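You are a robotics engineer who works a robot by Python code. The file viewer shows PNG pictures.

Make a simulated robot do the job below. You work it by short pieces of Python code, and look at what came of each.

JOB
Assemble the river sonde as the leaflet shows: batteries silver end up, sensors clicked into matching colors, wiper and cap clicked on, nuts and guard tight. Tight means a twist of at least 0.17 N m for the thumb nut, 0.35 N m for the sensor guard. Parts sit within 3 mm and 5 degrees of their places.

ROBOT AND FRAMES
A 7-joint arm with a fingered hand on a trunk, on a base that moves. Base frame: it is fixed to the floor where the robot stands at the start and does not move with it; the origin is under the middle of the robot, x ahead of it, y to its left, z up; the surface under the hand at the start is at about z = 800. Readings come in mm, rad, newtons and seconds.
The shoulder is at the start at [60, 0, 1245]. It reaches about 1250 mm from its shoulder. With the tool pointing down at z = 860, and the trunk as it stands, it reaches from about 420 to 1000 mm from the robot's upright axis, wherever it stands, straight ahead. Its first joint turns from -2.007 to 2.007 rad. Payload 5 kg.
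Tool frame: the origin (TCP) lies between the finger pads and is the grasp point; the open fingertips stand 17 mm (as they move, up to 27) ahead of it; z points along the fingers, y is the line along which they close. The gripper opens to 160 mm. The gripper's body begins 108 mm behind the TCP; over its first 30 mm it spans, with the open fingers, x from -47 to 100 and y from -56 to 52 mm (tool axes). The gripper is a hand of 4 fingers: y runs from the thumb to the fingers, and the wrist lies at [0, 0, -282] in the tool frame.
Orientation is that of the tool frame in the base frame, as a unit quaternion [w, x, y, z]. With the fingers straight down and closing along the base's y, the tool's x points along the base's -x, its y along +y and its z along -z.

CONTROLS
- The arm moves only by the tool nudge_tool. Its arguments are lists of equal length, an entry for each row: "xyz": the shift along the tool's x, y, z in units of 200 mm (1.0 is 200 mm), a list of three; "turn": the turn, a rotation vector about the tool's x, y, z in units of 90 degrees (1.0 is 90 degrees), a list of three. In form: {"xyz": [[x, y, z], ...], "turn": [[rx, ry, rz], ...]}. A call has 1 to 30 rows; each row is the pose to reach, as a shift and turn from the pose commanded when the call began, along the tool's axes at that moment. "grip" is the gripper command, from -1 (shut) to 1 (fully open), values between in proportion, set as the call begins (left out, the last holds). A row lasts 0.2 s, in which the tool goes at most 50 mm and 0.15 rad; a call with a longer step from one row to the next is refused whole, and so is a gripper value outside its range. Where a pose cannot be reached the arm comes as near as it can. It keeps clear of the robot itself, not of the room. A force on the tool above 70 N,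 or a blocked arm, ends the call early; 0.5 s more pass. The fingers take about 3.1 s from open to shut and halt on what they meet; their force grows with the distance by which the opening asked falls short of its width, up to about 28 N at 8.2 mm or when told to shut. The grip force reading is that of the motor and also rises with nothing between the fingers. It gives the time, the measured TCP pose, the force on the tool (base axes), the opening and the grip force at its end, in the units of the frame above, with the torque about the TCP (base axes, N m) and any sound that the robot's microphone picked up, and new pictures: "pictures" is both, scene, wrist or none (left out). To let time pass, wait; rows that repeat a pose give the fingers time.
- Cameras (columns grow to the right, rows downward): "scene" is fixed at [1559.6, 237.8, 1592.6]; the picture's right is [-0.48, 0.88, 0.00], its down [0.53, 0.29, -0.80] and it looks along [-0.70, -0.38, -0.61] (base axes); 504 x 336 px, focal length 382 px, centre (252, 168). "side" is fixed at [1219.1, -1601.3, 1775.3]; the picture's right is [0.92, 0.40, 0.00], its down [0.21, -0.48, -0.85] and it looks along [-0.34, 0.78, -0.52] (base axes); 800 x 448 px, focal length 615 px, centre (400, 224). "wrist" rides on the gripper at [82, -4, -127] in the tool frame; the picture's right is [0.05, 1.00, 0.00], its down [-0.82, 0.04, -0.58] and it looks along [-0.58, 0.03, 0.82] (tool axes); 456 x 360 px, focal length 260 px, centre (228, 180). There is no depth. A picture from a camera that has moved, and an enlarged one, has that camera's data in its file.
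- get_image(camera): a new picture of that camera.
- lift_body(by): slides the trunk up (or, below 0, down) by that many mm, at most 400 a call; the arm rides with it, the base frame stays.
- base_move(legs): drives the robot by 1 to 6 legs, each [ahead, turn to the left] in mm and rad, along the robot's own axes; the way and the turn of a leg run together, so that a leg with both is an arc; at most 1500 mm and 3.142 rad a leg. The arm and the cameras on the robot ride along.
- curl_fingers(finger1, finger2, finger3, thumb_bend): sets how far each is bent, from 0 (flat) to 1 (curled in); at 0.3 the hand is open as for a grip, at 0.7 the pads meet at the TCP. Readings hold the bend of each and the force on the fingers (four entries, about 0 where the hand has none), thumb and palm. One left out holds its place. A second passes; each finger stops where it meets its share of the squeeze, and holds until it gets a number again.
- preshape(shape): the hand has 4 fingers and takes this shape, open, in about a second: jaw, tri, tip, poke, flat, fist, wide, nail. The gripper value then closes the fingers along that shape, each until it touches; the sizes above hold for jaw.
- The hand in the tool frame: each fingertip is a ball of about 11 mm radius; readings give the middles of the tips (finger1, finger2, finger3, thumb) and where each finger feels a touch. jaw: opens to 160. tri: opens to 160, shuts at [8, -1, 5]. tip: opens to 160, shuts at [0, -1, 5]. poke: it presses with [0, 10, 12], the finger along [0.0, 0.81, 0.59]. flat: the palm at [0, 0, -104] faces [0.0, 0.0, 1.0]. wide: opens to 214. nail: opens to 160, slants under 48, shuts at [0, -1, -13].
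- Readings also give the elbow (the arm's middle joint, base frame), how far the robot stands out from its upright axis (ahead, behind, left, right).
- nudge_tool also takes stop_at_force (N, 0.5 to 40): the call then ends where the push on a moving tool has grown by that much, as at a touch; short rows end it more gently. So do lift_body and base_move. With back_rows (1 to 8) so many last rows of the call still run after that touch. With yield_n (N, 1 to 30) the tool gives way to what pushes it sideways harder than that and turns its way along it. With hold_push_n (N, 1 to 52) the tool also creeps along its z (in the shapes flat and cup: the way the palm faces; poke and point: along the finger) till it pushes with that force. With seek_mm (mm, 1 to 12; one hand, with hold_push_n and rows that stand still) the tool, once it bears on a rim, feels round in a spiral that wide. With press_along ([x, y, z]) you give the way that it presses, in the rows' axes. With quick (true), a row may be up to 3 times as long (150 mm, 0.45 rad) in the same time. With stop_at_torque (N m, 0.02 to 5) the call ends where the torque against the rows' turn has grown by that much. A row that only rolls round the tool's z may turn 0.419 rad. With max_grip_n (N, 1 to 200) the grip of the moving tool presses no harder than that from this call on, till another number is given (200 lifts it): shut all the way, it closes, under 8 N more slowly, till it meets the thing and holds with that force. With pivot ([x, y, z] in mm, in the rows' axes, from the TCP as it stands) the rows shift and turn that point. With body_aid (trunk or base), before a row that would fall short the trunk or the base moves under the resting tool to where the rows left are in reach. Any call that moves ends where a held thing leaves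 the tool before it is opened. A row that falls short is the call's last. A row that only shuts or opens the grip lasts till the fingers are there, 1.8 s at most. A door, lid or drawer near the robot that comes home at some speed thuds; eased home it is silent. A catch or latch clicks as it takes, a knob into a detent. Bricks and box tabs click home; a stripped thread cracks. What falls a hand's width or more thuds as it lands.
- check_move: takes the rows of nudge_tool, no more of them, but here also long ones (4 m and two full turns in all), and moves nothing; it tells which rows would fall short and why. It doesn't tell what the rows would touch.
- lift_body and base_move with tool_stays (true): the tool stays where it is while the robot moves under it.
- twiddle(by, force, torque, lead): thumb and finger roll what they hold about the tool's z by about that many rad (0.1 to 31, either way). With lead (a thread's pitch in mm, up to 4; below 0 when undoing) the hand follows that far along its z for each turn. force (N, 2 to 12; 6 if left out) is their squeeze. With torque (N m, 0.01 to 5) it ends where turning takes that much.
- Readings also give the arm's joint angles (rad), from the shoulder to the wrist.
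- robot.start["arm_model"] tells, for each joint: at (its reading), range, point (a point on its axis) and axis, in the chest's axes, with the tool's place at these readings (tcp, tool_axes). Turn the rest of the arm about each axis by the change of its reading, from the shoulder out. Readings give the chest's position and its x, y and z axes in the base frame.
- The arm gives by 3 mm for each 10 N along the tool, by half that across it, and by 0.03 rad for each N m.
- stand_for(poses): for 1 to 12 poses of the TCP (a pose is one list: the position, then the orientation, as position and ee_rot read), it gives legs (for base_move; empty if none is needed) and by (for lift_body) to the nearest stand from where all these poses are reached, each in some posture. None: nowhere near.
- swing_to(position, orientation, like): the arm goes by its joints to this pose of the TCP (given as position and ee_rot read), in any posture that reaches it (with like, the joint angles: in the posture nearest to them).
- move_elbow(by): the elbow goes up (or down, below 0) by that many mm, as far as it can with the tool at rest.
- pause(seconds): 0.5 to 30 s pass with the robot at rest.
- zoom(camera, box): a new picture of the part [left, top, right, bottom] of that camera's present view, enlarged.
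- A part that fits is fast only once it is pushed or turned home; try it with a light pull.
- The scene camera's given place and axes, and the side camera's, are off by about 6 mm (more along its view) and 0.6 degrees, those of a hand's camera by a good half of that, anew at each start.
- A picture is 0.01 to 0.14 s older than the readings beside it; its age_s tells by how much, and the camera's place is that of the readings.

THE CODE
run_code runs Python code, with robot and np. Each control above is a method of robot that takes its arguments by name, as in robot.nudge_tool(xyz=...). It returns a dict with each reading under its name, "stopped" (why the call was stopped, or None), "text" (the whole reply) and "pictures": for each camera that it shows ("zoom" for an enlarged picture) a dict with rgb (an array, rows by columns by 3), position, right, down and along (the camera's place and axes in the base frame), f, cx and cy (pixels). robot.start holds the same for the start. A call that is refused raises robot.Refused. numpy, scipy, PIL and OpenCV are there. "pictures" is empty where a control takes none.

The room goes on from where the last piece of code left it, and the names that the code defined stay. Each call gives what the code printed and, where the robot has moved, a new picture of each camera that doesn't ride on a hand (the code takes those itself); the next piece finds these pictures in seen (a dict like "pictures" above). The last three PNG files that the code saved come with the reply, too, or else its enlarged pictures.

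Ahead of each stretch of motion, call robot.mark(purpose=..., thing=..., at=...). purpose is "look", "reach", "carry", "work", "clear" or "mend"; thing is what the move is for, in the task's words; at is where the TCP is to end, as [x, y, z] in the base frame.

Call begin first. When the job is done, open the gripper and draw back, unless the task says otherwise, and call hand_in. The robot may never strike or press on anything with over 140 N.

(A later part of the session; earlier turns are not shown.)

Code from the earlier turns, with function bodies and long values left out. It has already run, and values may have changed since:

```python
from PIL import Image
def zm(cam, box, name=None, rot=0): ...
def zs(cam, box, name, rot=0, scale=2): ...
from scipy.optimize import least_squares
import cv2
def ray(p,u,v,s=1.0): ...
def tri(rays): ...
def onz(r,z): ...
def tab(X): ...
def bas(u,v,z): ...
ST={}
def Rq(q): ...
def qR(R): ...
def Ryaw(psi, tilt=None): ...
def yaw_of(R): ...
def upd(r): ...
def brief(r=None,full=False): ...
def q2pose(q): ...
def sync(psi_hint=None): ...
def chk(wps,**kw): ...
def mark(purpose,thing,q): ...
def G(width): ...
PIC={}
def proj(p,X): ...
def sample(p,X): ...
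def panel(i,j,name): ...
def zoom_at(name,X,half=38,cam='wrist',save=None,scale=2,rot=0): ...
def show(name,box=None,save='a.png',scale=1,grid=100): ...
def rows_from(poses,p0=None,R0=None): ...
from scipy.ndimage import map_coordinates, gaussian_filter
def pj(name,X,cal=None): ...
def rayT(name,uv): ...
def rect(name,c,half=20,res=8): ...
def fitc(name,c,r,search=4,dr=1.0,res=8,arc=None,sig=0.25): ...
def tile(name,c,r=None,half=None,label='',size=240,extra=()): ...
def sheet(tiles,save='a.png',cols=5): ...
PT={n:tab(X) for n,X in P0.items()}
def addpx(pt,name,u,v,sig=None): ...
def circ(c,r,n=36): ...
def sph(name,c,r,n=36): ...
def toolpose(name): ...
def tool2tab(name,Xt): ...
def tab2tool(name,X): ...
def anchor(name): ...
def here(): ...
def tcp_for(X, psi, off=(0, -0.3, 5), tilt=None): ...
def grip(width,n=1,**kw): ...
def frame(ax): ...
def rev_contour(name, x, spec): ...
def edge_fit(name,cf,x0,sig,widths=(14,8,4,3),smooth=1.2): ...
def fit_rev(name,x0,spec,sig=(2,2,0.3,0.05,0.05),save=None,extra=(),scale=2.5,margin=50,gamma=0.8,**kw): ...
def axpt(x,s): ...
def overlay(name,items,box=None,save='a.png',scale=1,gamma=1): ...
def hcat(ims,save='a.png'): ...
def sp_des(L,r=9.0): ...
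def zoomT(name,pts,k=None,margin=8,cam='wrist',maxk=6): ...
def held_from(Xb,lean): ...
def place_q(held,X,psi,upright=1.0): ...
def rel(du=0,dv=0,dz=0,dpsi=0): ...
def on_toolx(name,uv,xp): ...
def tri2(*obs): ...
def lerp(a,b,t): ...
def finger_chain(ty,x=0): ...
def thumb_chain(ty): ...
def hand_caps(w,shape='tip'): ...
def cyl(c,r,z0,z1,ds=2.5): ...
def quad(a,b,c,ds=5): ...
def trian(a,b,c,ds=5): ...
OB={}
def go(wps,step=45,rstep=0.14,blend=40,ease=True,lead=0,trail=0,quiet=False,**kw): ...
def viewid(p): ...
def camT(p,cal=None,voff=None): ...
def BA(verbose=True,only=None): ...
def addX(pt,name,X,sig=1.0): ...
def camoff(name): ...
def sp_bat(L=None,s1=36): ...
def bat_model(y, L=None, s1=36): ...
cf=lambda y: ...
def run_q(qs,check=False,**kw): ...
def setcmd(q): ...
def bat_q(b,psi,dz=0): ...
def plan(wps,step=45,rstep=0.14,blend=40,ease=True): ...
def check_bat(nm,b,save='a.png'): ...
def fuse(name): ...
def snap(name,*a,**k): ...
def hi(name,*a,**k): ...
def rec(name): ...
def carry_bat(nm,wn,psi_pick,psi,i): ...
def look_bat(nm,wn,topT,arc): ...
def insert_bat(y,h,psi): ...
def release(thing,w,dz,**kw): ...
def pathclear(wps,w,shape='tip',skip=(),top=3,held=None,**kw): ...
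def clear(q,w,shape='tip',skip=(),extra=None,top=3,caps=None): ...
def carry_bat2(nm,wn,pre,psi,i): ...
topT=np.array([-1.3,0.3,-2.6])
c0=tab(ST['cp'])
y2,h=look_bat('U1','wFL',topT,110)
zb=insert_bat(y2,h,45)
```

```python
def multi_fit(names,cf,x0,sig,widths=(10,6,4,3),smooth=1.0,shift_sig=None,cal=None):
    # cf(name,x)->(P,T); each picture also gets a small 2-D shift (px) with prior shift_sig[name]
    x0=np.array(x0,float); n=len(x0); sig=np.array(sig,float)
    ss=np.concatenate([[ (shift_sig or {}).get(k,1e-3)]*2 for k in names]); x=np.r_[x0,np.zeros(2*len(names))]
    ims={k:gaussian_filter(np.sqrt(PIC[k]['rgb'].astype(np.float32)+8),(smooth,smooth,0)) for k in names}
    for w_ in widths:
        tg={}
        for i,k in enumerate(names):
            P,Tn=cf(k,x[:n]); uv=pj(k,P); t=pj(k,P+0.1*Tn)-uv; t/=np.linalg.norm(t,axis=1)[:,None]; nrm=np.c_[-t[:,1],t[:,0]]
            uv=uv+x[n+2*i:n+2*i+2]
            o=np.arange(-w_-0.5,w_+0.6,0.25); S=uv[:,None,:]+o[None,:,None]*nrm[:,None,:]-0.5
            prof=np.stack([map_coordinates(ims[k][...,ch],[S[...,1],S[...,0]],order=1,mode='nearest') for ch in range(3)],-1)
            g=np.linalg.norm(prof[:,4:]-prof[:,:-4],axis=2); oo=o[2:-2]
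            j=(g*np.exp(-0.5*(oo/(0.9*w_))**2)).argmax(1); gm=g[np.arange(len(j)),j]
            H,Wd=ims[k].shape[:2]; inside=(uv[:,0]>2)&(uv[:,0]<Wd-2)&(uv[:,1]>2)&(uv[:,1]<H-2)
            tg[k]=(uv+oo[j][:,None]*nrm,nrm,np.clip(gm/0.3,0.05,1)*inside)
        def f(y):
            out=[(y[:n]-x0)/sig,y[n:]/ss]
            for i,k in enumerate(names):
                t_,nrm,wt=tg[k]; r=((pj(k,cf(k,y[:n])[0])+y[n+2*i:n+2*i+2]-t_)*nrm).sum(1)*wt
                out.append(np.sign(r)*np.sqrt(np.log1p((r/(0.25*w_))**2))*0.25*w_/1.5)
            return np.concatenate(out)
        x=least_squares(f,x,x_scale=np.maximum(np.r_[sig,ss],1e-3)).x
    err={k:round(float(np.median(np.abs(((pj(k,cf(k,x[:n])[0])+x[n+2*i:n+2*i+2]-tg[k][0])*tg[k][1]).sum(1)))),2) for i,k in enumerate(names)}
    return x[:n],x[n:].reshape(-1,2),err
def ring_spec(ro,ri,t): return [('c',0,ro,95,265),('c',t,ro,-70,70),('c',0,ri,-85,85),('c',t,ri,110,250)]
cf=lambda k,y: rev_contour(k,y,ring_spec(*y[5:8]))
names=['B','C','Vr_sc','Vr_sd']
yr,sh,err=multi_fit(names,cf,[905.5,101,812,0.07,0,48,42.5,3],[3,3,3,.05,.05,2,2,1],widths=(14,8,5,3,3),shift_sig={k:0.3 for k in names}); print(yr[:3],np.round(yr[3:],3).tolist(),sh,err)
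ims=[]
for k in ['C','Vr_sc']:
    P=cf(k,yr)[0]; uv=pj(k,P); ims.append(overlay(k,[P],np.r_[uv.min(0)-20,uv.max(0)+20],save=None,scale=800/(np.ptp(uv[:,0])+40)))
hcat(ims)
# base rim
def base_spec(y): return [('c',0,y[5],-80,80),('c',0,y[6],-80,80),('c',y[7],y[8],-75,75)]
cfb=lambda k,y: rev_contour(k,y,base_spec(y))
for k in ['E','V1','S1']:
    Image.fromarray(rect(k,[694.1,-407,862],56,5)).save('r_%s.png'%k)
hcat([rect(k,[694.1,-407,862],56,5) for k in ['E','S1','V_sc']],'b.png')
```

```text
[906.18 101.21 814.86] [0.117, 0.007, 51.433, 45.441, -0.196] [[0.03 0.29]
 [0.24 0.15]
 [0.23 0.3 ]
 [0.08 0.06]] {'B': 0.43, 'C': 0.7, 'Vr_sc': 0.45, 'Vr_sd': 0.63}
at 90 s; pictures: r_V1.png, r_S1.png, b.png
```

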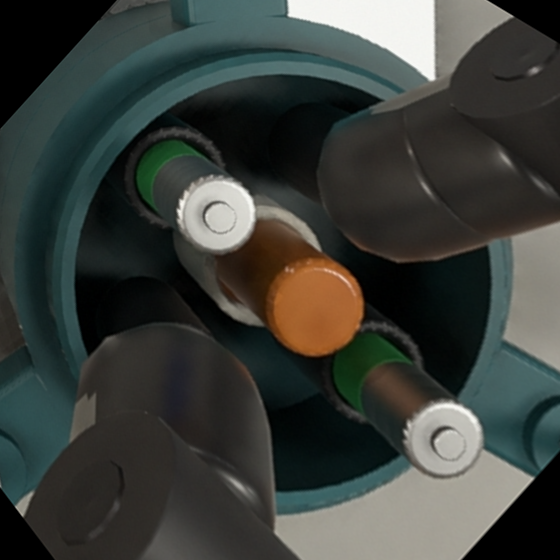

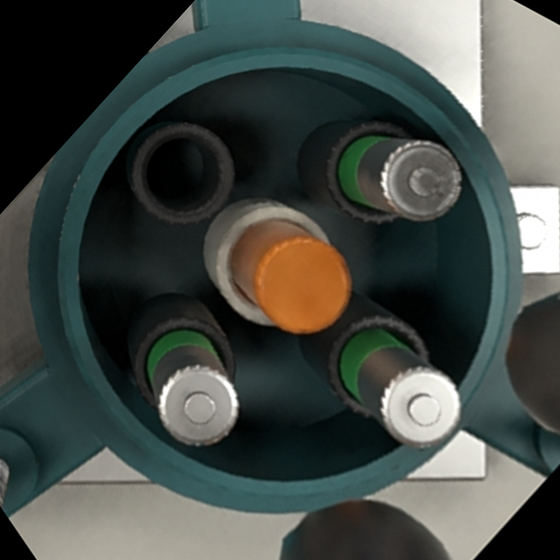

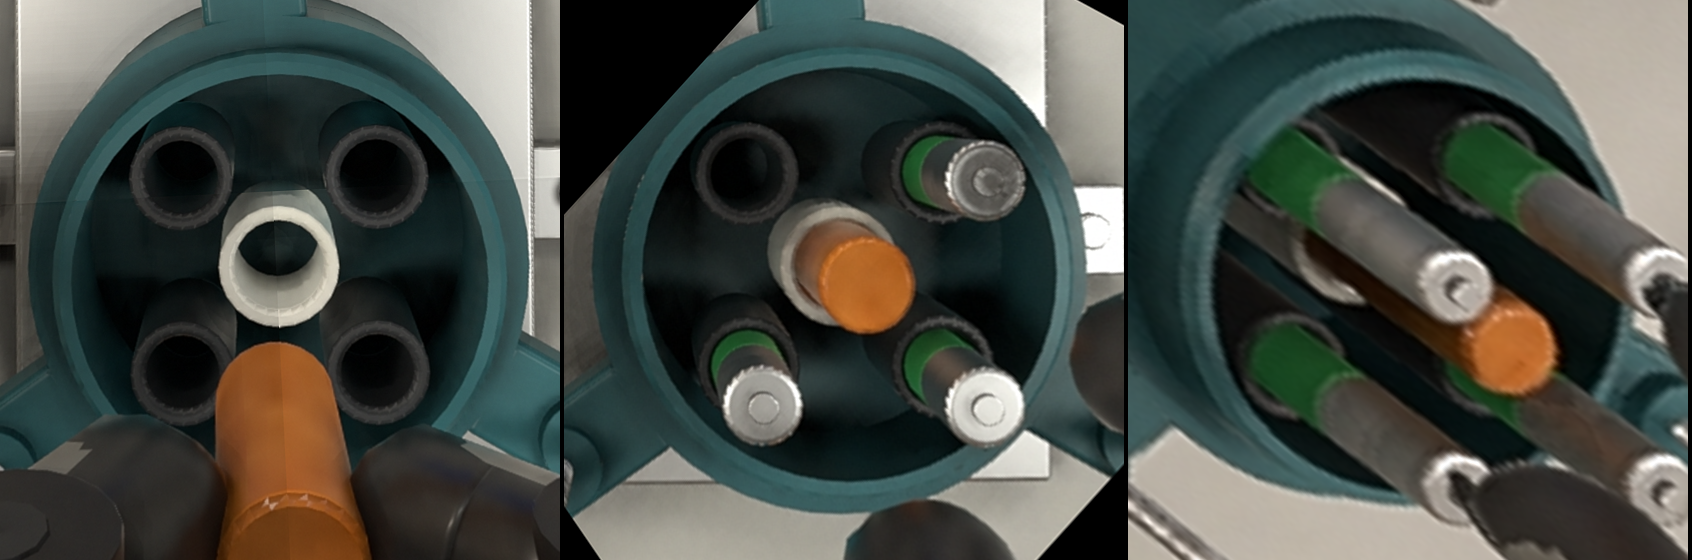

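```python
def base_spec(y): return [('c',0,y[5],-100,100),('c',0,y[6],-100,100),('c',y[7],y[8],-75,75)]
cfb=lambda k,y: rev_contour(k,y,base_spec(y))
names=['E','V1','S1','P1','H1','V_sc']
yb,sh,err=multi_fit(names,cfb,[694.1,-407,864,0,0,41,44,9,51.5],[.5,.5,3,1e-4,1e-4,2,2,3,2],widths=(8,6,4,3,3),shift_sig={k:(2 if k!='V_sc' else 1) for k in names}); print(yb,sh,err)
ims2=[]
for k in ['V1','V_sc']:
    P=cfb(k,yb)[0]; uv=pj(k,P); ims2.append(overlay(k,[P],np.r_[uv.min(0)-20,uv.max(0)+20],save=None,scale=800/(np.ptp(uv[:,0])+40),gamma=0.7))
hcat(ims,'a.png'); hcat(ims2,'b.png')
for k,px in [('Vr_sc',(516/2,543/2)),('Vr_sc',(574/2,506/2)),('Vr_sc',(143/2,274/2)),('Vr_sc',(203/2,232/2))]: print(onz(rayT(k,px),812.5))
print(tri([rayT('Vr_sc',(516/2,543/2)),rayT('Vr_sd',((1762-1012)/1.9+150,297/1.9+50))]), tri([rayT('Vr_sc',(143/2,274/2)),rayT('Vr_sd',((1510-1012)/1.9+150,516/1.9+50))]))
```

```text
[ 694.6  -407.36  863.38    0.      0.     41.33   43.92    9.33   51.85] [[-2.06  2.82]
 [-2.22  0.17]
 [ 3.14  0.05]
 [-0.3  -2.52]
 [ 1.54 -4.25]
 [ 0.59 -0.44]] {'E': 0.25, 'V1': 0.24, 'S1': 0.23, 'P1': 0.02, 'H1': 0.24, 'V_sc': 0.48}
[950.63 148.35 812.5 ]
[933.8  150.21 812.5 ]
[952.37  25.99 812.5 ]
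[932.99  25.95 812.5 ]
(array([953.74, 150.61, 815.6 ]), [np.float64(0.9884682028690531), np.float64(0.9884682028691035)]) (array([953.66,  27.64, 814.66]), [np.float64(0.05067686260936999), np.float64(0.0506768626089964)])
at 90 s; pictures: a.png, b.png
```

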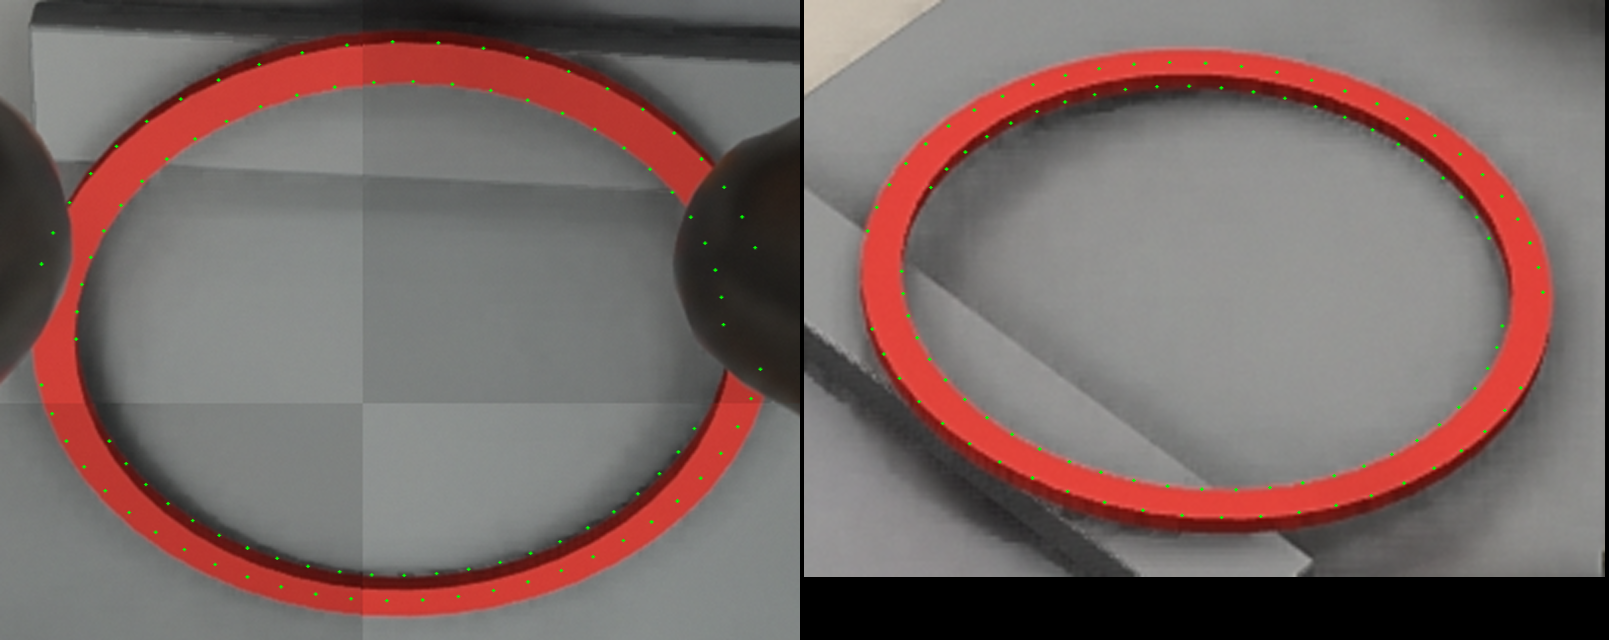

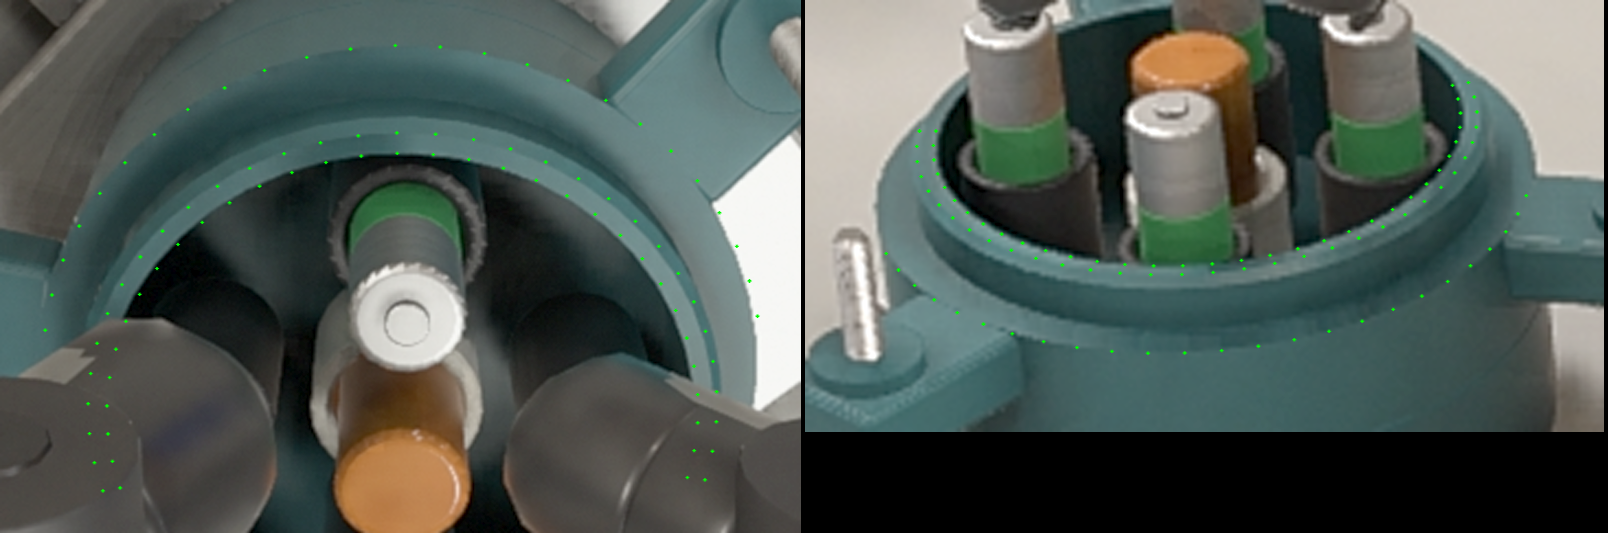

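```python
def red_edges(k,box=None):
    im=PIC[k]['rgb'].astype(np.float32); R_,G_,B_=im[...,0],im[...,1],im[...,2]
    red=(R_>1.9*G_)&(R_>1.9*B_)&(np.abs(G_-B_)<28)&(R_>60)
    if box is not None:
        m=np.zeros_like(red); m[box[1]:box[3],box[0]:box[2]]=1; red&=m
    hiR=np.percentile(R_[red],75); top=red&(R_>0.72*hiR)
    top=cv2.morphologyEx(top.astype(np.uint8),cv2.MORPH_OPEN,np.ones((2,2),np.uint8),anchor=(0,0)) if False else top.astype(np.uint8)
    n,lab,st,_=cv2.connectedComponentsWithStats(top); top=np.isin(lab,[i for i in range(1,n) if st[i,4]>0.1*st[1:,4].max()])
    ys,xs=np.nonzero(top[:,1:]!=top[:,:-1]); a=np.c_[xs+1.0,ys+0.5]
    ys,xs=np.nonzero(top[1:]!=top[:-1]); b=np.c_[xs+0.5,ys+1.0]
    return np.vstack([a,b])
def rays_of(k,uv):
    p=PIC[k]; o,M=camT(p); d=np.c_[(uv[:,0]-p['cx'])/p['f'],(uv[:,1]-p['cy'])/p['f'],np.ones(len(uv))]@M.T
    return o,d
def ring_res(y,o,d):
    n=np.array([-y[3],-y[4],1.]); c=np.array(y[:3]); X=o+d*(((c-o)@n)/(d@n))[:,None]; r=np.linalg.norm(X-c,axis=1)
    return np.where(r>(y[5]+y[6])/2,r-y[5],r-y[6])
def fit_ring(names,y0,sig):
    data=[]
    for k in names:
        uv=pj(k,circ(y0[:3],62)); box=np.maximum(0,np.r_[uv.min(0)-5,uv.max(0)+5]).astype(int)
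        e=red_edges(k,box); e=e[::max(1,len(e)//600)]; data.append(rays_of(k,e))
    y=np.array(y0,float)
    for fs in (1.5,0.6,0.3):
        s=least_squares(lambda y:np.concatenate([ring_res(y,o,d) for o,d in data]+[(y-y0)/sig*0.9]),y,loss='cauchy',f_scale=fs,x_scale=sig); y=s.x
    return y,[round(float(np.median(np.abs(ring_res(y,o,d)))),2) for o,d in data]
yr,err=fit_ring(['B','C','Vr_sc','Vr_sd'],np.array([905,101,815,0.11,0,52,46.]),np.array([5,5,5,.1,.1,3,3])); print(yr[:3],np.round(yr[3:],3).tolist(),err)
ims=[]
for k in ['C','Vr_sc']:
    P=rev_contour(k,yr,[('c',0,yr[5],0,354),('c',0,yr[6],0,354),('c',3,yr[5],-70,70)])[0]; uv=pj(k,P); ims.append(overlay(k,[P],np.r_[uv.min(0)-20,uv.max(0)+20],save=None,scale=800/(np.ptp(uv[:,0])+40)))
hcat(ims)
```

```text
[905.52 100.95 815.67] [0.094, 0.002, 51.833, 46.06] [0.68, 0.31, 0.19, 0.18]
at 90 s; pictures: a.png
```

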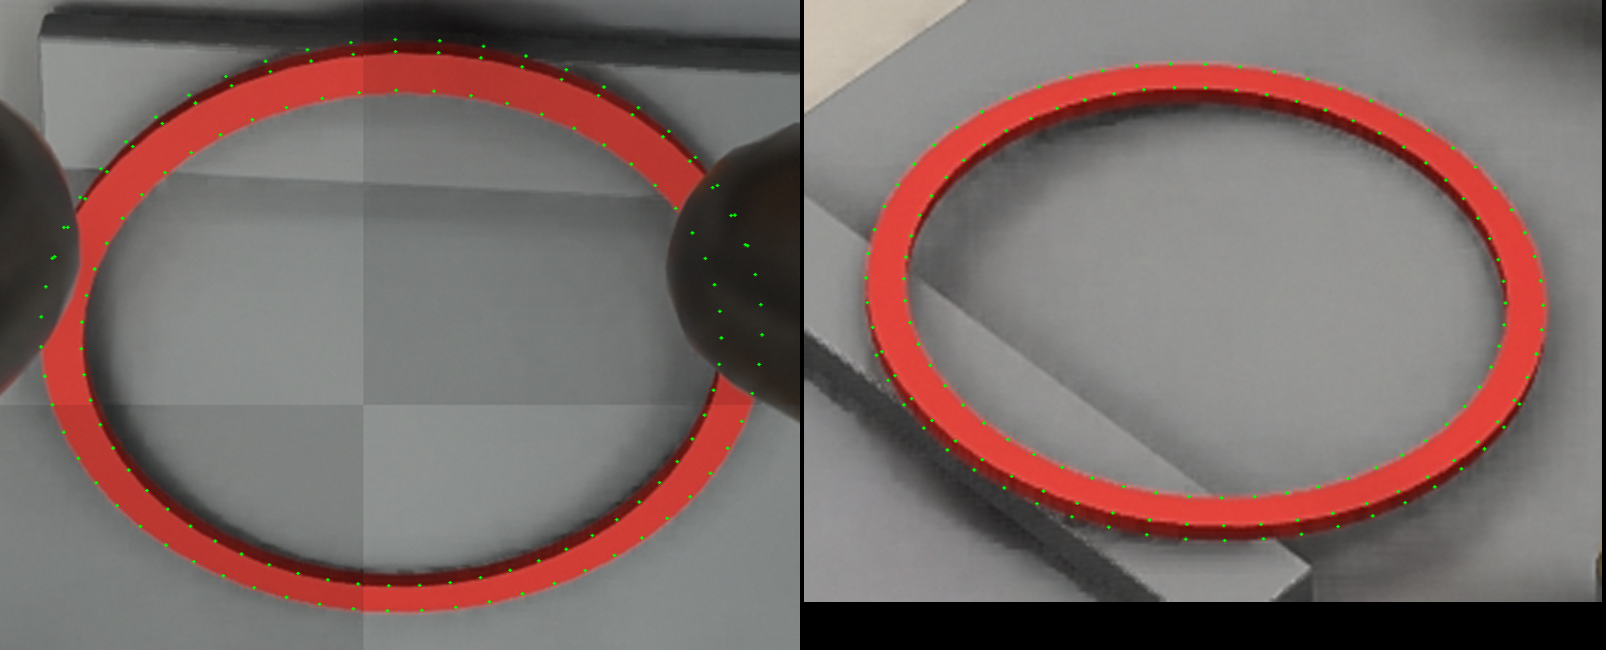

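```python
for k,uv in {'thD':(48.5,155),'thM':(40,207.5)}.items(): print(k,on_toolx('B',np.array(uv)*4,15))
OB['rail']=np.vstack([quad((934,27,814.5),(954,27,814.5),(934,150.5,814.5),2)])
def thumb_chain(ty):
    xs=[19.6,35.2,93]
    D=(np.interp(-ty,xs,[-31.3,-43.3,-92]),np.interp(-ty,xs,[-20.6,-21.6,-22]))
    Mj=(np.interp(-ty,xs,[-57.3,-65.1,-84]),np.interp(-ty,xs,[-50.5,-53.7,-62]))
    if -ty<19.6: t=(-ty-19.6)/15.6; D=lerp((-31.3,-20.6),(-43.3,-21.6),t); Mj=lerp((-57.3,-50.5),(-65.1,-53.7),t)
    return [np.array([0,*p]) for p in [(ty,3.8),D,Mj,(-30,-108)]]
for psi in [-35,-30,-25,-20,-15,-10,0]:
    q=(*tcp_for([905.5,101,806.5],psi,(0,0,17)),psi)
    print(psi,clear(q,116,skip=['tray'],top=3),clear(q,102,skip=['tray'],top=1))
```

```text
thD [ 15.   -85.8  -21.41]
thM [ 15.   -68.92 -57.13]
-35 [(-2.9, 'rail', 't0'), (-0.8, 'nut1', 'o'), (28.3, 's_yellow', 't2')] [(-7.0, 'rail', 't0')]
-30 [(0.1, 'rail', 't0'), (6.9, 'nut1', 'o'), (21.6, 's_yellow', 't2')] [(-5.1, 'rail', 't0')]
-25 [(2.7, 'rail', 't0'), (14.2, 'nut1', 'o'), (15.0, 's_yellow', 't2')] [(-2.9, 'rail', 't0')]
-20 [(5.5, 'rail', 't0'), (8.4, 's_yellow', 't2'), (20.9, 'nut1', 'o')] [(0.6, 'rail', 't0')]
-15 [(2.1, 's_yellow', 't2'), (9.2, 'rail', 't0'), (27.1, 'nut1', 'o')] [(3.0, 's_yellow', 't2')]
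-10 [(-3.5, 's_yellow', 't2'), (11.2, 'rail', 'o'), (32.8, 'nut1', 'o')] [(-2.4, 's_yellow', 't2')]
0 [(-10.0, 's_yellow', 't2'), (3.2, 'rail', 'o'), (35.1, 's_purple', 't2')] [(-8.3, 's_yellow', 't2')]
at 90 s; pictures: none, as the robot has not moved
```

```python
def thumb_chain(ty):
    xs=[10,19.6,35.2,64,93]
    D=(np.interp(-ty,xs,[-24,-31.3,-43.3,-65,-85.8]),np.interp(-ty,xs,[-20,-20.6,-21.6,-22,-21.4]))
    Mj=(np.interp(-ty,xs,[-52.5,-57.3,-65.1,-73,-69]),np.interp(-ty,xs,[-48.5,-50.5,-53.7,-58,-57]))
    return [np.array([0,*p]) for p in [(ty,3.8),D,Mj,(-30,-108)]]
psi=-15
def ring_q(dz): return (*tcp_for([905.5,101,806+dz],psi,(0,0,17)),psi)
wps=[(810,-400,1000,35),(890,-150,1010,10),ring_q(110),ring_q(10)]
bl=[70,100,50]
pc=pathclear(wps,118,blend=bl,top=5,skip=['tray']); print(pc)
assert pc[0][0]>3
mark('reach','O-ring',ring_q(0))
go(wps,blend=bl,step=[45,48,45,28],grip=G(118))
snap('W0'); rec('W0'); zoomT('W1',circ(yr[:3],58))
yr2,err=fit_ring(['W1'],yr,np.array([3,3,.3,.01,.01,.1,.1])); print(yr2,err,tab2tool('W1',yr2[:3]))
overlay('W1',[rev_contour('W1',yr2,[('c',0,yr[5],0,354),('c',0,yr[6],0,354)])[0]],scale=2); print(ST['r']['fingertips'])
```

```text
[(5.2, 's_yellow', 't2', [906.0, 101.0, 833.0, -15.0]), (13.7, 'rail', 't0', [906.0, 101.0, 833.0, -15.0]), (21.6, 'head', 'o', [896.0, -60.0, 982.0, 1.0]), (27.2, 'nut1', 'o', [906.0, 101.0, 833.0, -15.0]), (32.4, 'studL', 't0', [718.0, -387.0, 923.0, 44.0])]
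t 94.3 tab [904.74 100.8  831.6 ] yaw -15.02 zax [-0.002, -0.002, -1.0] F [0.2, 0.3, -0.4] T [0.01, 0.02, -0.03] w 115.7 gf 0.0 stop None
   > joints allow a turn about the tool's z of: [1.92, -5.76]
W0 cmd [905.5 101.  833. ] read-cmd [-0.76 -0.2  -1.4 ] cam-cmd [ 0.54 -1.08 -0.81] yaw err 0.05 zax [-0.0027, -0.0014, -1.0]
[905.44 100.18 815.58   0.1    0.01  51.81  45.76] [0.15] [ 0.15  0.34 16.68]
[[30.2, 124.8, -14.8], [0.0, 68.8, 6.7], [-29.5, 124.3, -14.8], [-0.5, -70.1, 4.1]]
at 94 s; pictures: scene, side, a.png
```

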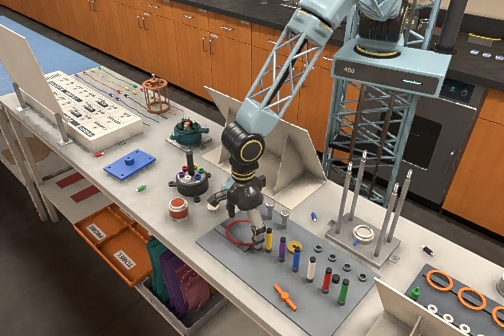

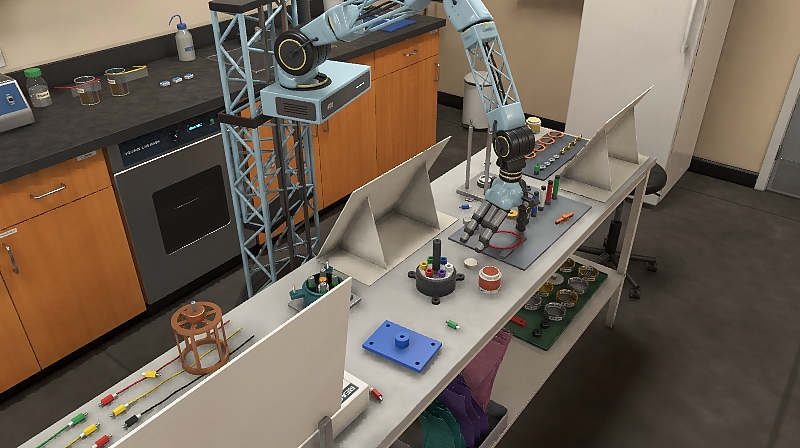

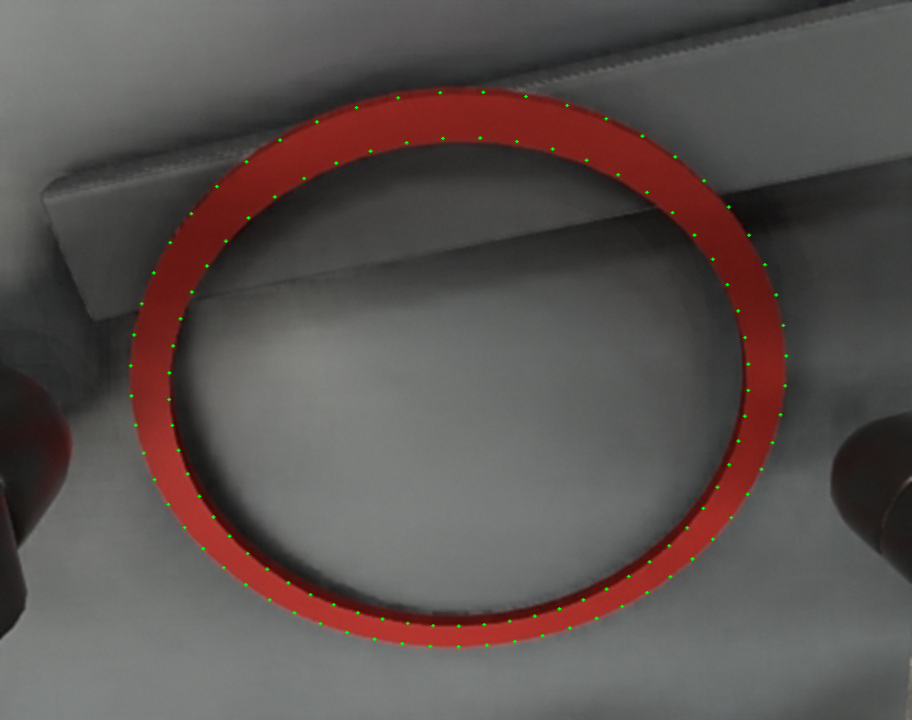

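```python
r=go([rel(dz=-13)],step=2.6,ease=False,stop_at_force=1.5); print(r['finger forces'],tab(ST['cp']))
zoomT('W2',circ(yr[:3],70))
yr2,err=fit_ring(['W2'],yr,np.array([3,3,1,.01,.01,.1,.1])); print(yr2,err,tab2tool('W2',yr2[:3]))
show('W2',scale=2)
zoomT('W_sc',circ([905,100,822],80),cam='scene'); show('W_sc',save='b.png',scale=2)
```

```text
t 95.9 tab [905.36 101.17 825.4 ] yaw -15.02 zax [-0.004, -0.004, -1.0] F [0.5, 0.3, -0.2] T [-0.05, 0.02, 0.0] w 115.8 gf 0.1 stop stopped in row 5: the force on the tool changed by as much as was asked; the commanded pose now lies on the row's line, as far along as the tool got
   > touch: [-, [0.3, 73.7, 17.6], -, -]
   > joints allow a turn about the tool's z of: [1.92, -5.76]
   > stopped in row 5: the force on the tool changed by as much as was asked; the commanded pose now lies on the row's line, as far along as the tool got
[0.1, 0.7, 0.0, 0.1, 0.0, 0.0] [905.5  101.   825.39]
[905.27 101.35 815.85   0.1    0.    51.84  45.83] [0.16] [-0.49 -0.17  9.71]
at 96 s; pictures: scene, side, a.png, b.png
```

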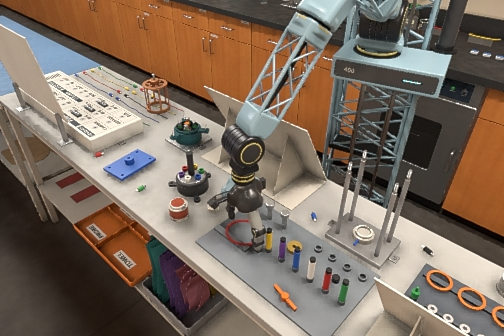

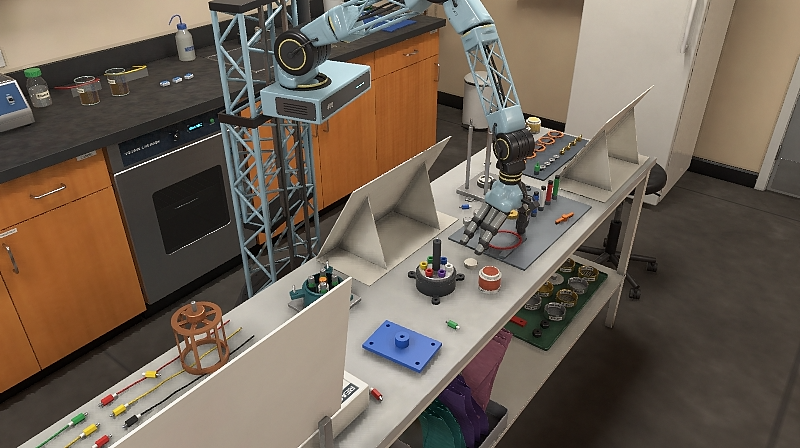

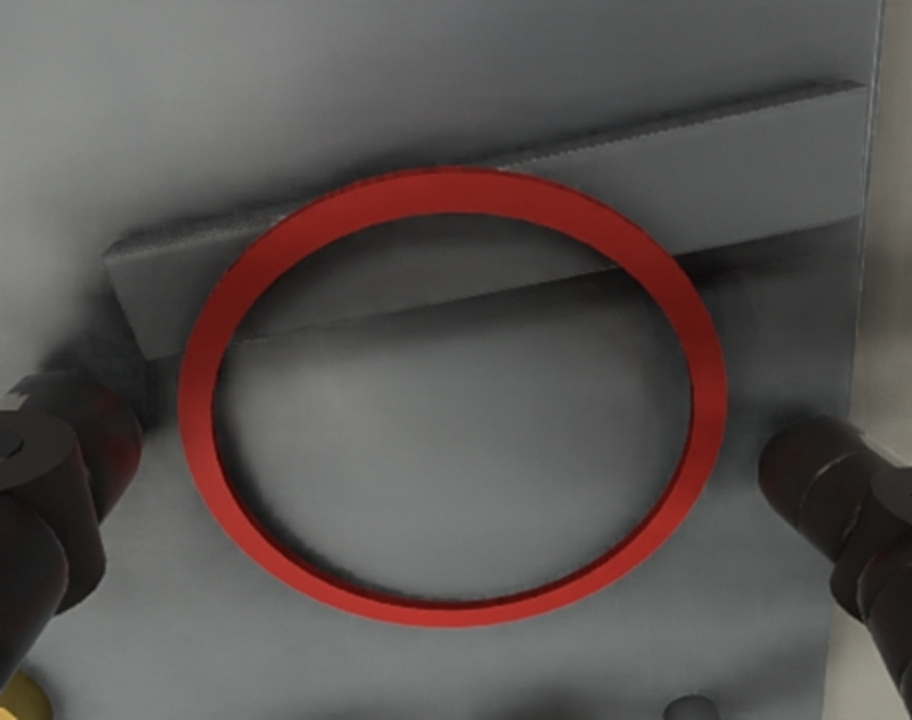

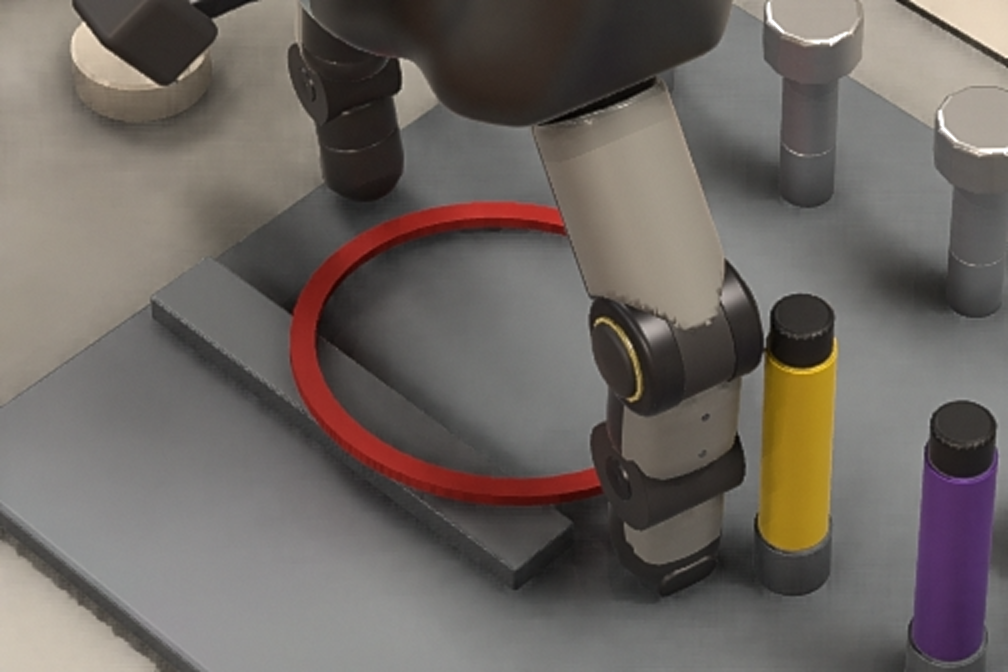

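```python
r=grip(92,max_grip_n=5)
zoomT('X1',circ(yr[:3],62))
y_,err=fit_ring(['X1'],yr,np.array([3,3,1,.05,.05,.05,.05])); print(y_,err,tab2tool('X1',y_[:3])); show('X1',scale=2)
```

```text
t 97.0 tab [907.32 100.04 825.9 ] yaw -15.02 zax [-0.004, -0.004, -1.0] F [-0.3, -0.7, 2.4] T [-0.09, 0.02, 0.0] w 98.2 gf 5.4 stop None
   > mean force: [-0.15, -0.04, 1.37]
   > touch: [-, [0.3, 53.9, 13.0], -, [0.6, -52.1, 7.5]]
   > joints allow a turn about the tool's z of: [1.92, -5.76]
   tips [0.0, 58.1, 7.1] [0.6, -62.0, 4.6] [0.0, 4.2, 0.1, 0.0, 3.0, 0.1]
[905.93 100.89 815.61   0.1    0.    51.83  45.75] [0.14] [-0.3  -0.55 10.13]
at 97 s; pictures: scene, side, a.png
```

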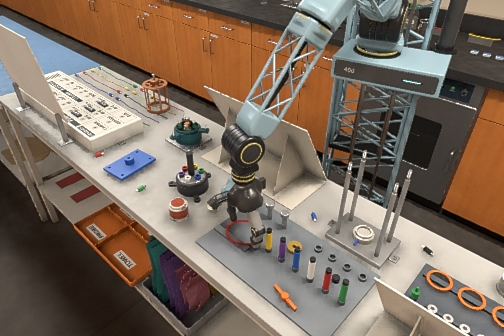

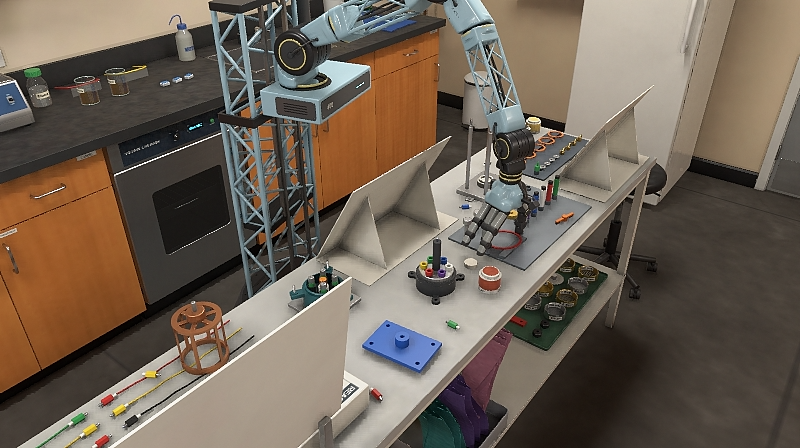

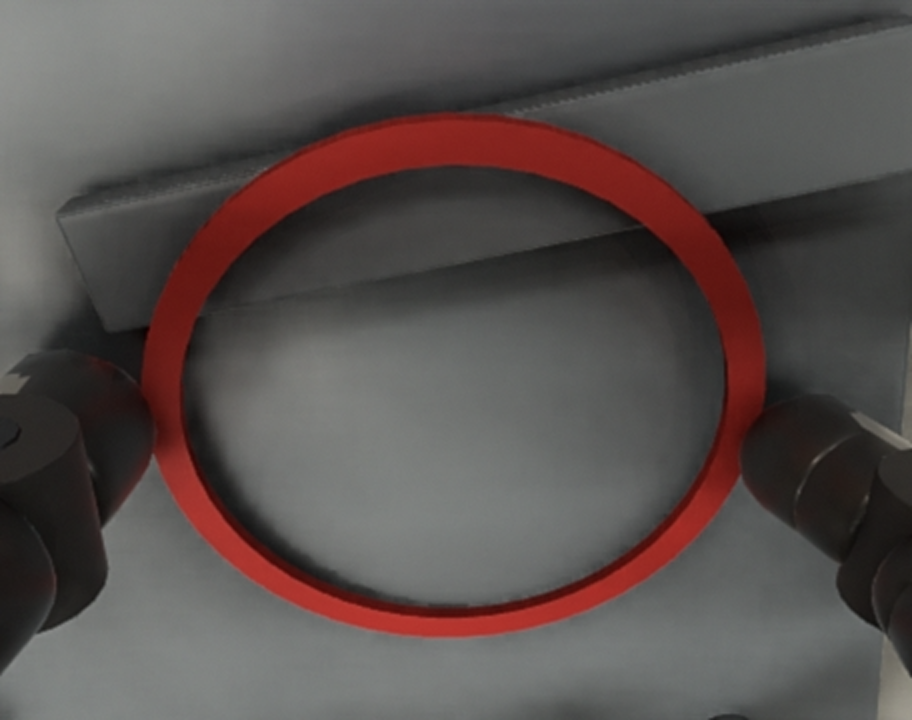

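```python
mark('carry','O-ring',(694.2,-407,868))
t1=tab2tool('X1',y_[:3])
r=go([rel(dz=25)],step=15); print(r['finger forces'])
snap('X2'); zoomT('X2',circ(tool2tab('X2',t1),62))
y_2,err=fit_ring(['X2'],np.r_[tool2tab('X2',t1),y_[3:]],np.array([3,3,2,.1,.1,.03,.03])); print(y_2,np.round(y_2[3:5],3).tolist(),err,tab2tool('X2',y_2[:3])); show('X2',scale=2)
```

```text
t 98.1 tab [905.11 101.73 851.  ] yaw -15.02 zax [0.0, 0.0, -1.0] F [0.4, 0.1, -0.9] T [0.01, 0.0, -0.01] w 89.6 gf 0.9 stop None
   > touch: [-, [-2.2, 54.6, 19.2], -, [1.0, -48.3, 8.9]]
   > joints allow a turn about the tool's z of: [1.92, -5.76]
[0.1, 1.1, 0.0, 0.0, 1.0, 0.0]
[905.15  98.62 837.76   0.11   0.05  51.83  45.45] [0.112, 0.047] [0.25] [ 0.36  2.9  13.08]
at 98 s; pictures: scene, side, a.png
```

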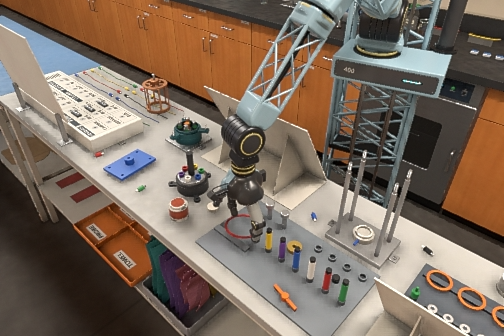

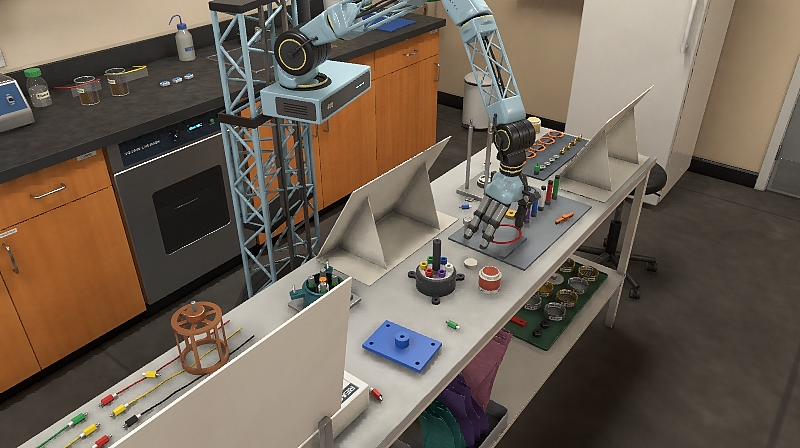

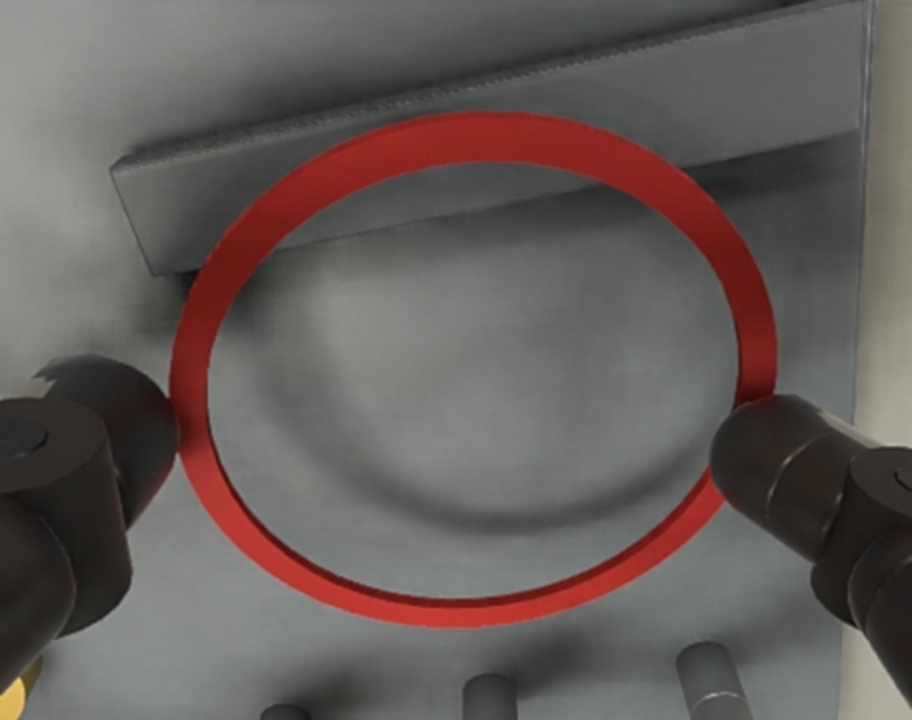

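```python
mark('mend','O-ring',here())
t2=tab2tool('X2',y_2[:3])
r=grip(78,max_grip_n=4); 
snap('X3'); zoomT('X3',circ(tool2tab('X3',t2),62))
y_3,err=fit_ring(['X3'],np.r_[tool2tab('X3',t2),y_2[3:]],np.array([3,3,2,.1,.1,.03,.03])); print(y_3,np.round(y_3[3:5],3).tolist(),err,tab2tool('X3',y_3[:3])); show('X3',scale=2)
zoomT('X_sc',circ([905,100,845],80),cam='scene'); zoomT('X_sd',circ([905,100,845],70),cam='side'); hcat([overlay('X_sc',[],save=None,scale=2),overlay('X_sd',[],[150,0,650,448],save=None,scale=1.8)],'b.png')
```

```text
t 98.8 tab [905.11 101.73 850.8 ] yaw -15.02 zax [-0.002, 0.0, -1.0] F [-0.8, 0.3, -0.2] T [-0.01, -0.01, 0.01] w 88.9 gf 3.8 stop None
   > mean force: [-0.04, -0.08, -0.27]
   > touch: [-, [-3.8, 54.8, 18.4], -, [0.8, -49.4, 9.2]]
   > joints allow a turn about the tool's z of: [1.92, -5.76]
   tips [0.5, 52.9, 7.2] [0.3, -57.8, 4.0] [0.0, 3.2, 0.0, 0.0, 3.0, 0.0]
[905.14  98.76 836.77   0.1    0.06  51.83  45.18] [0.101, 0.056] [0.16] [ 0.31  2.75 13.92]
at 99 s; pictures: scene, side, a.png, b.png
```

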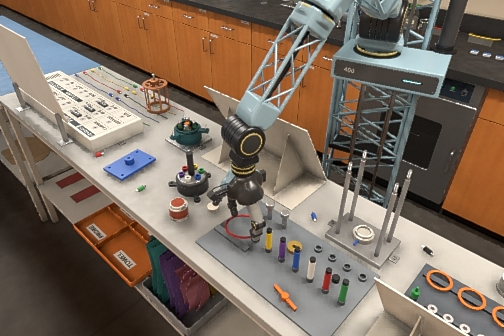

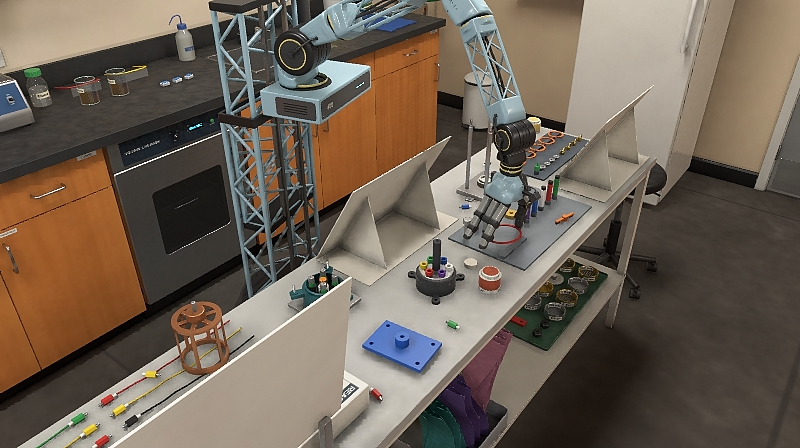

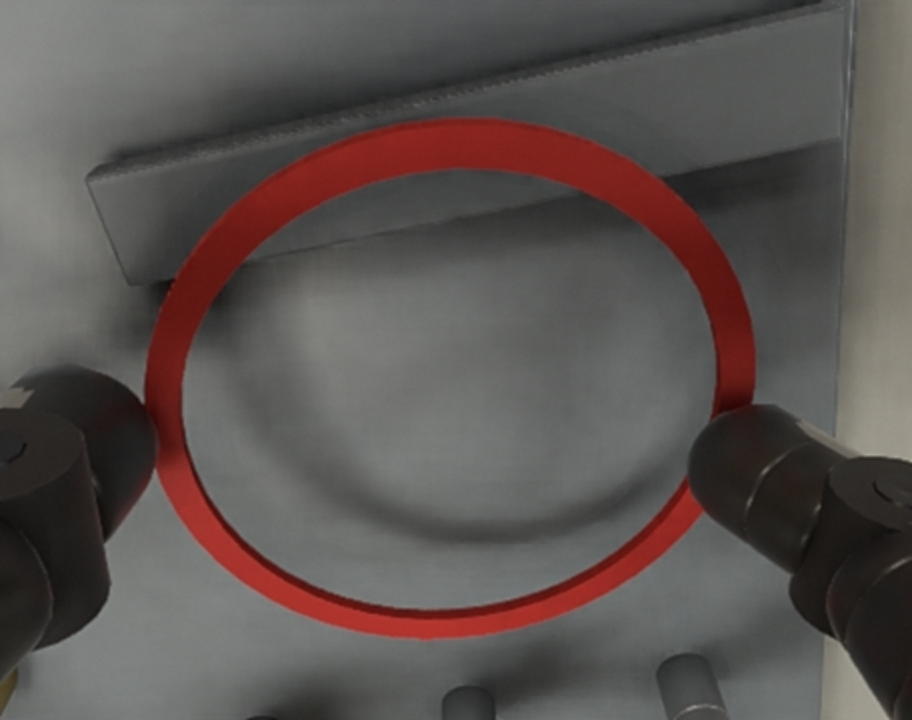

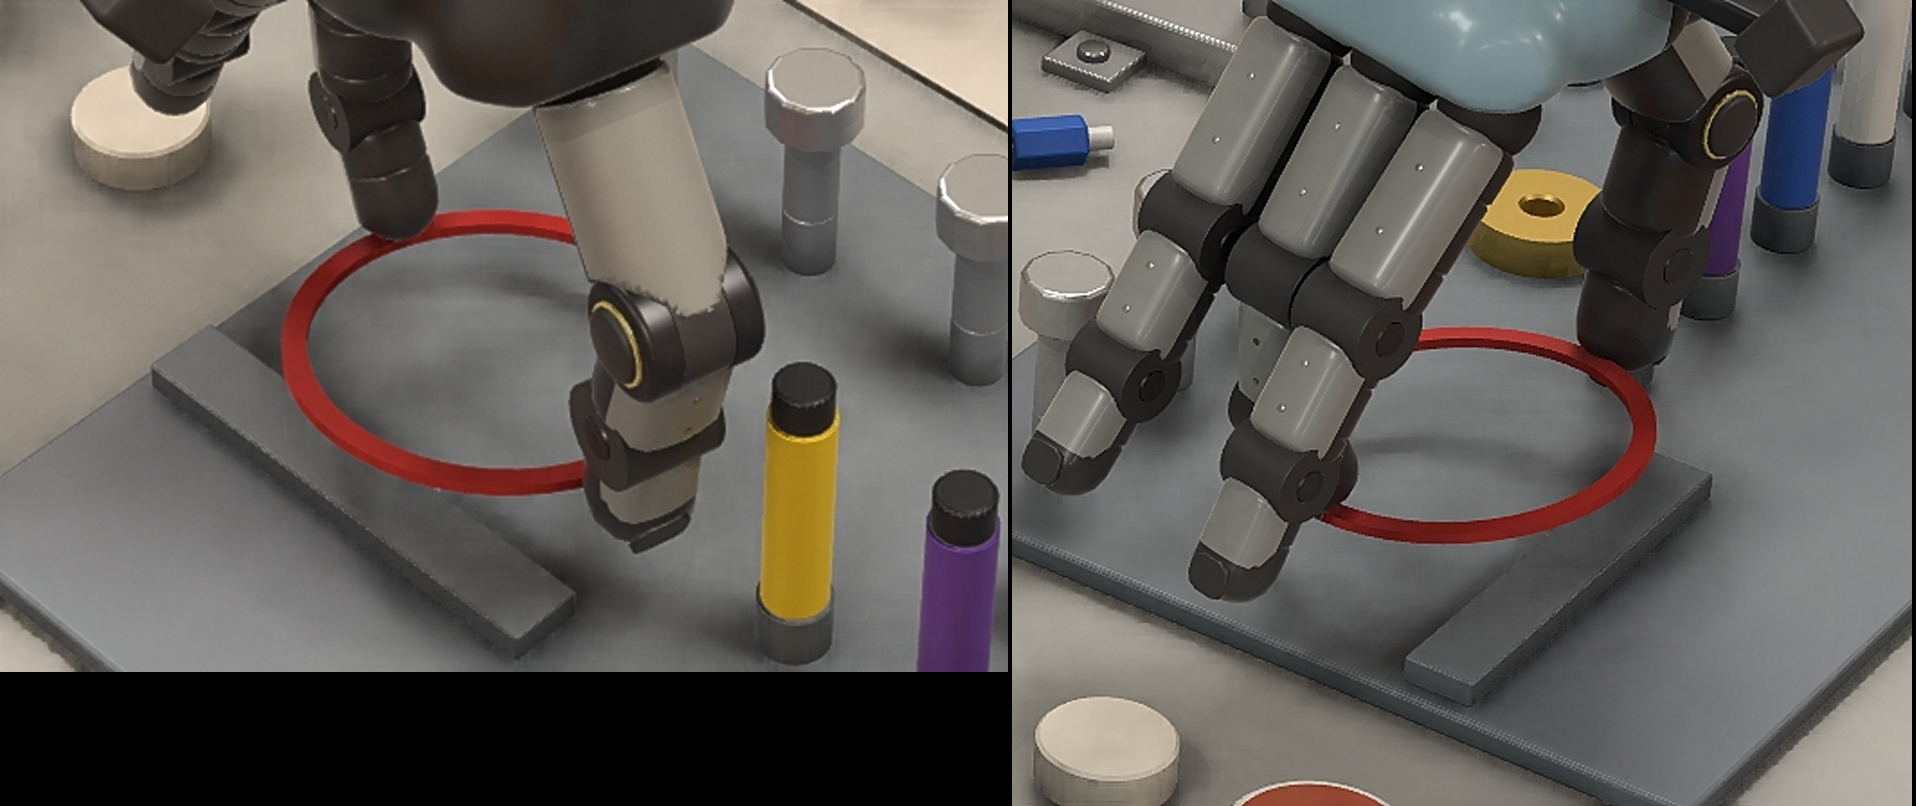

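```python
t3=tab2tool('X3',y_3[:3])
r=upd(robot.pause(seconds=2.5)); brief(r); print(r['fingertips'],r['finger forces'],r['bend'])
snap('X4'); zoomT('X4',circ(tool2tab('X4',t3),62))
for k in ['X3','X4']:
    y_4,err=fit_ring([k],np.r_[tool2tab(k,t3),y_3[3:5],51.83,45.75],np.array([3,3,2,.1,.1,.003,.003])); print(y_4,np.round(y_4[3:5],3).tolist(),err,tab2tool(k,y_4[:3]))
show('X4',scale=2)
```

```text
t 101.3 tab [905.11 101.73 850.8 ] yaw -15.02 zax [-0.002, 0.0, -1.0] F [-0.7, 0.0, -0.3] T [0.01, 0.02, 0.01] w 88.4 gf 4.2 stop None
   > mean force: [0.01, 0.04, -0.08]
   > touch: [-, [-2.7, 55.2, 18.3], -, [0.9, -49.0, 8.9]]
[[30.1, 105.4, -0.9], [-0.2, 52.7, 5.3], [-30.1, 105.7, -1.7], [0.3, -57.8, 4.0]] [0.0, 3.3, 0.1, 0.0, 3.0, 0.0] [0.19, 0.49, 0.18, 0.47]
[904.85  99.05 835.93   0.1    0.06  51.83  45.75] [0.096, 0.059] [0.21] [-0.04  2.55 14.77]
[904.79  99.01 835.81   0.1    0.06  51.83  45.75] [0.098, 0.061] [0.22] [-0.09  2.6  14.89]
at 101 s; pictures: scene, side, a.png
```

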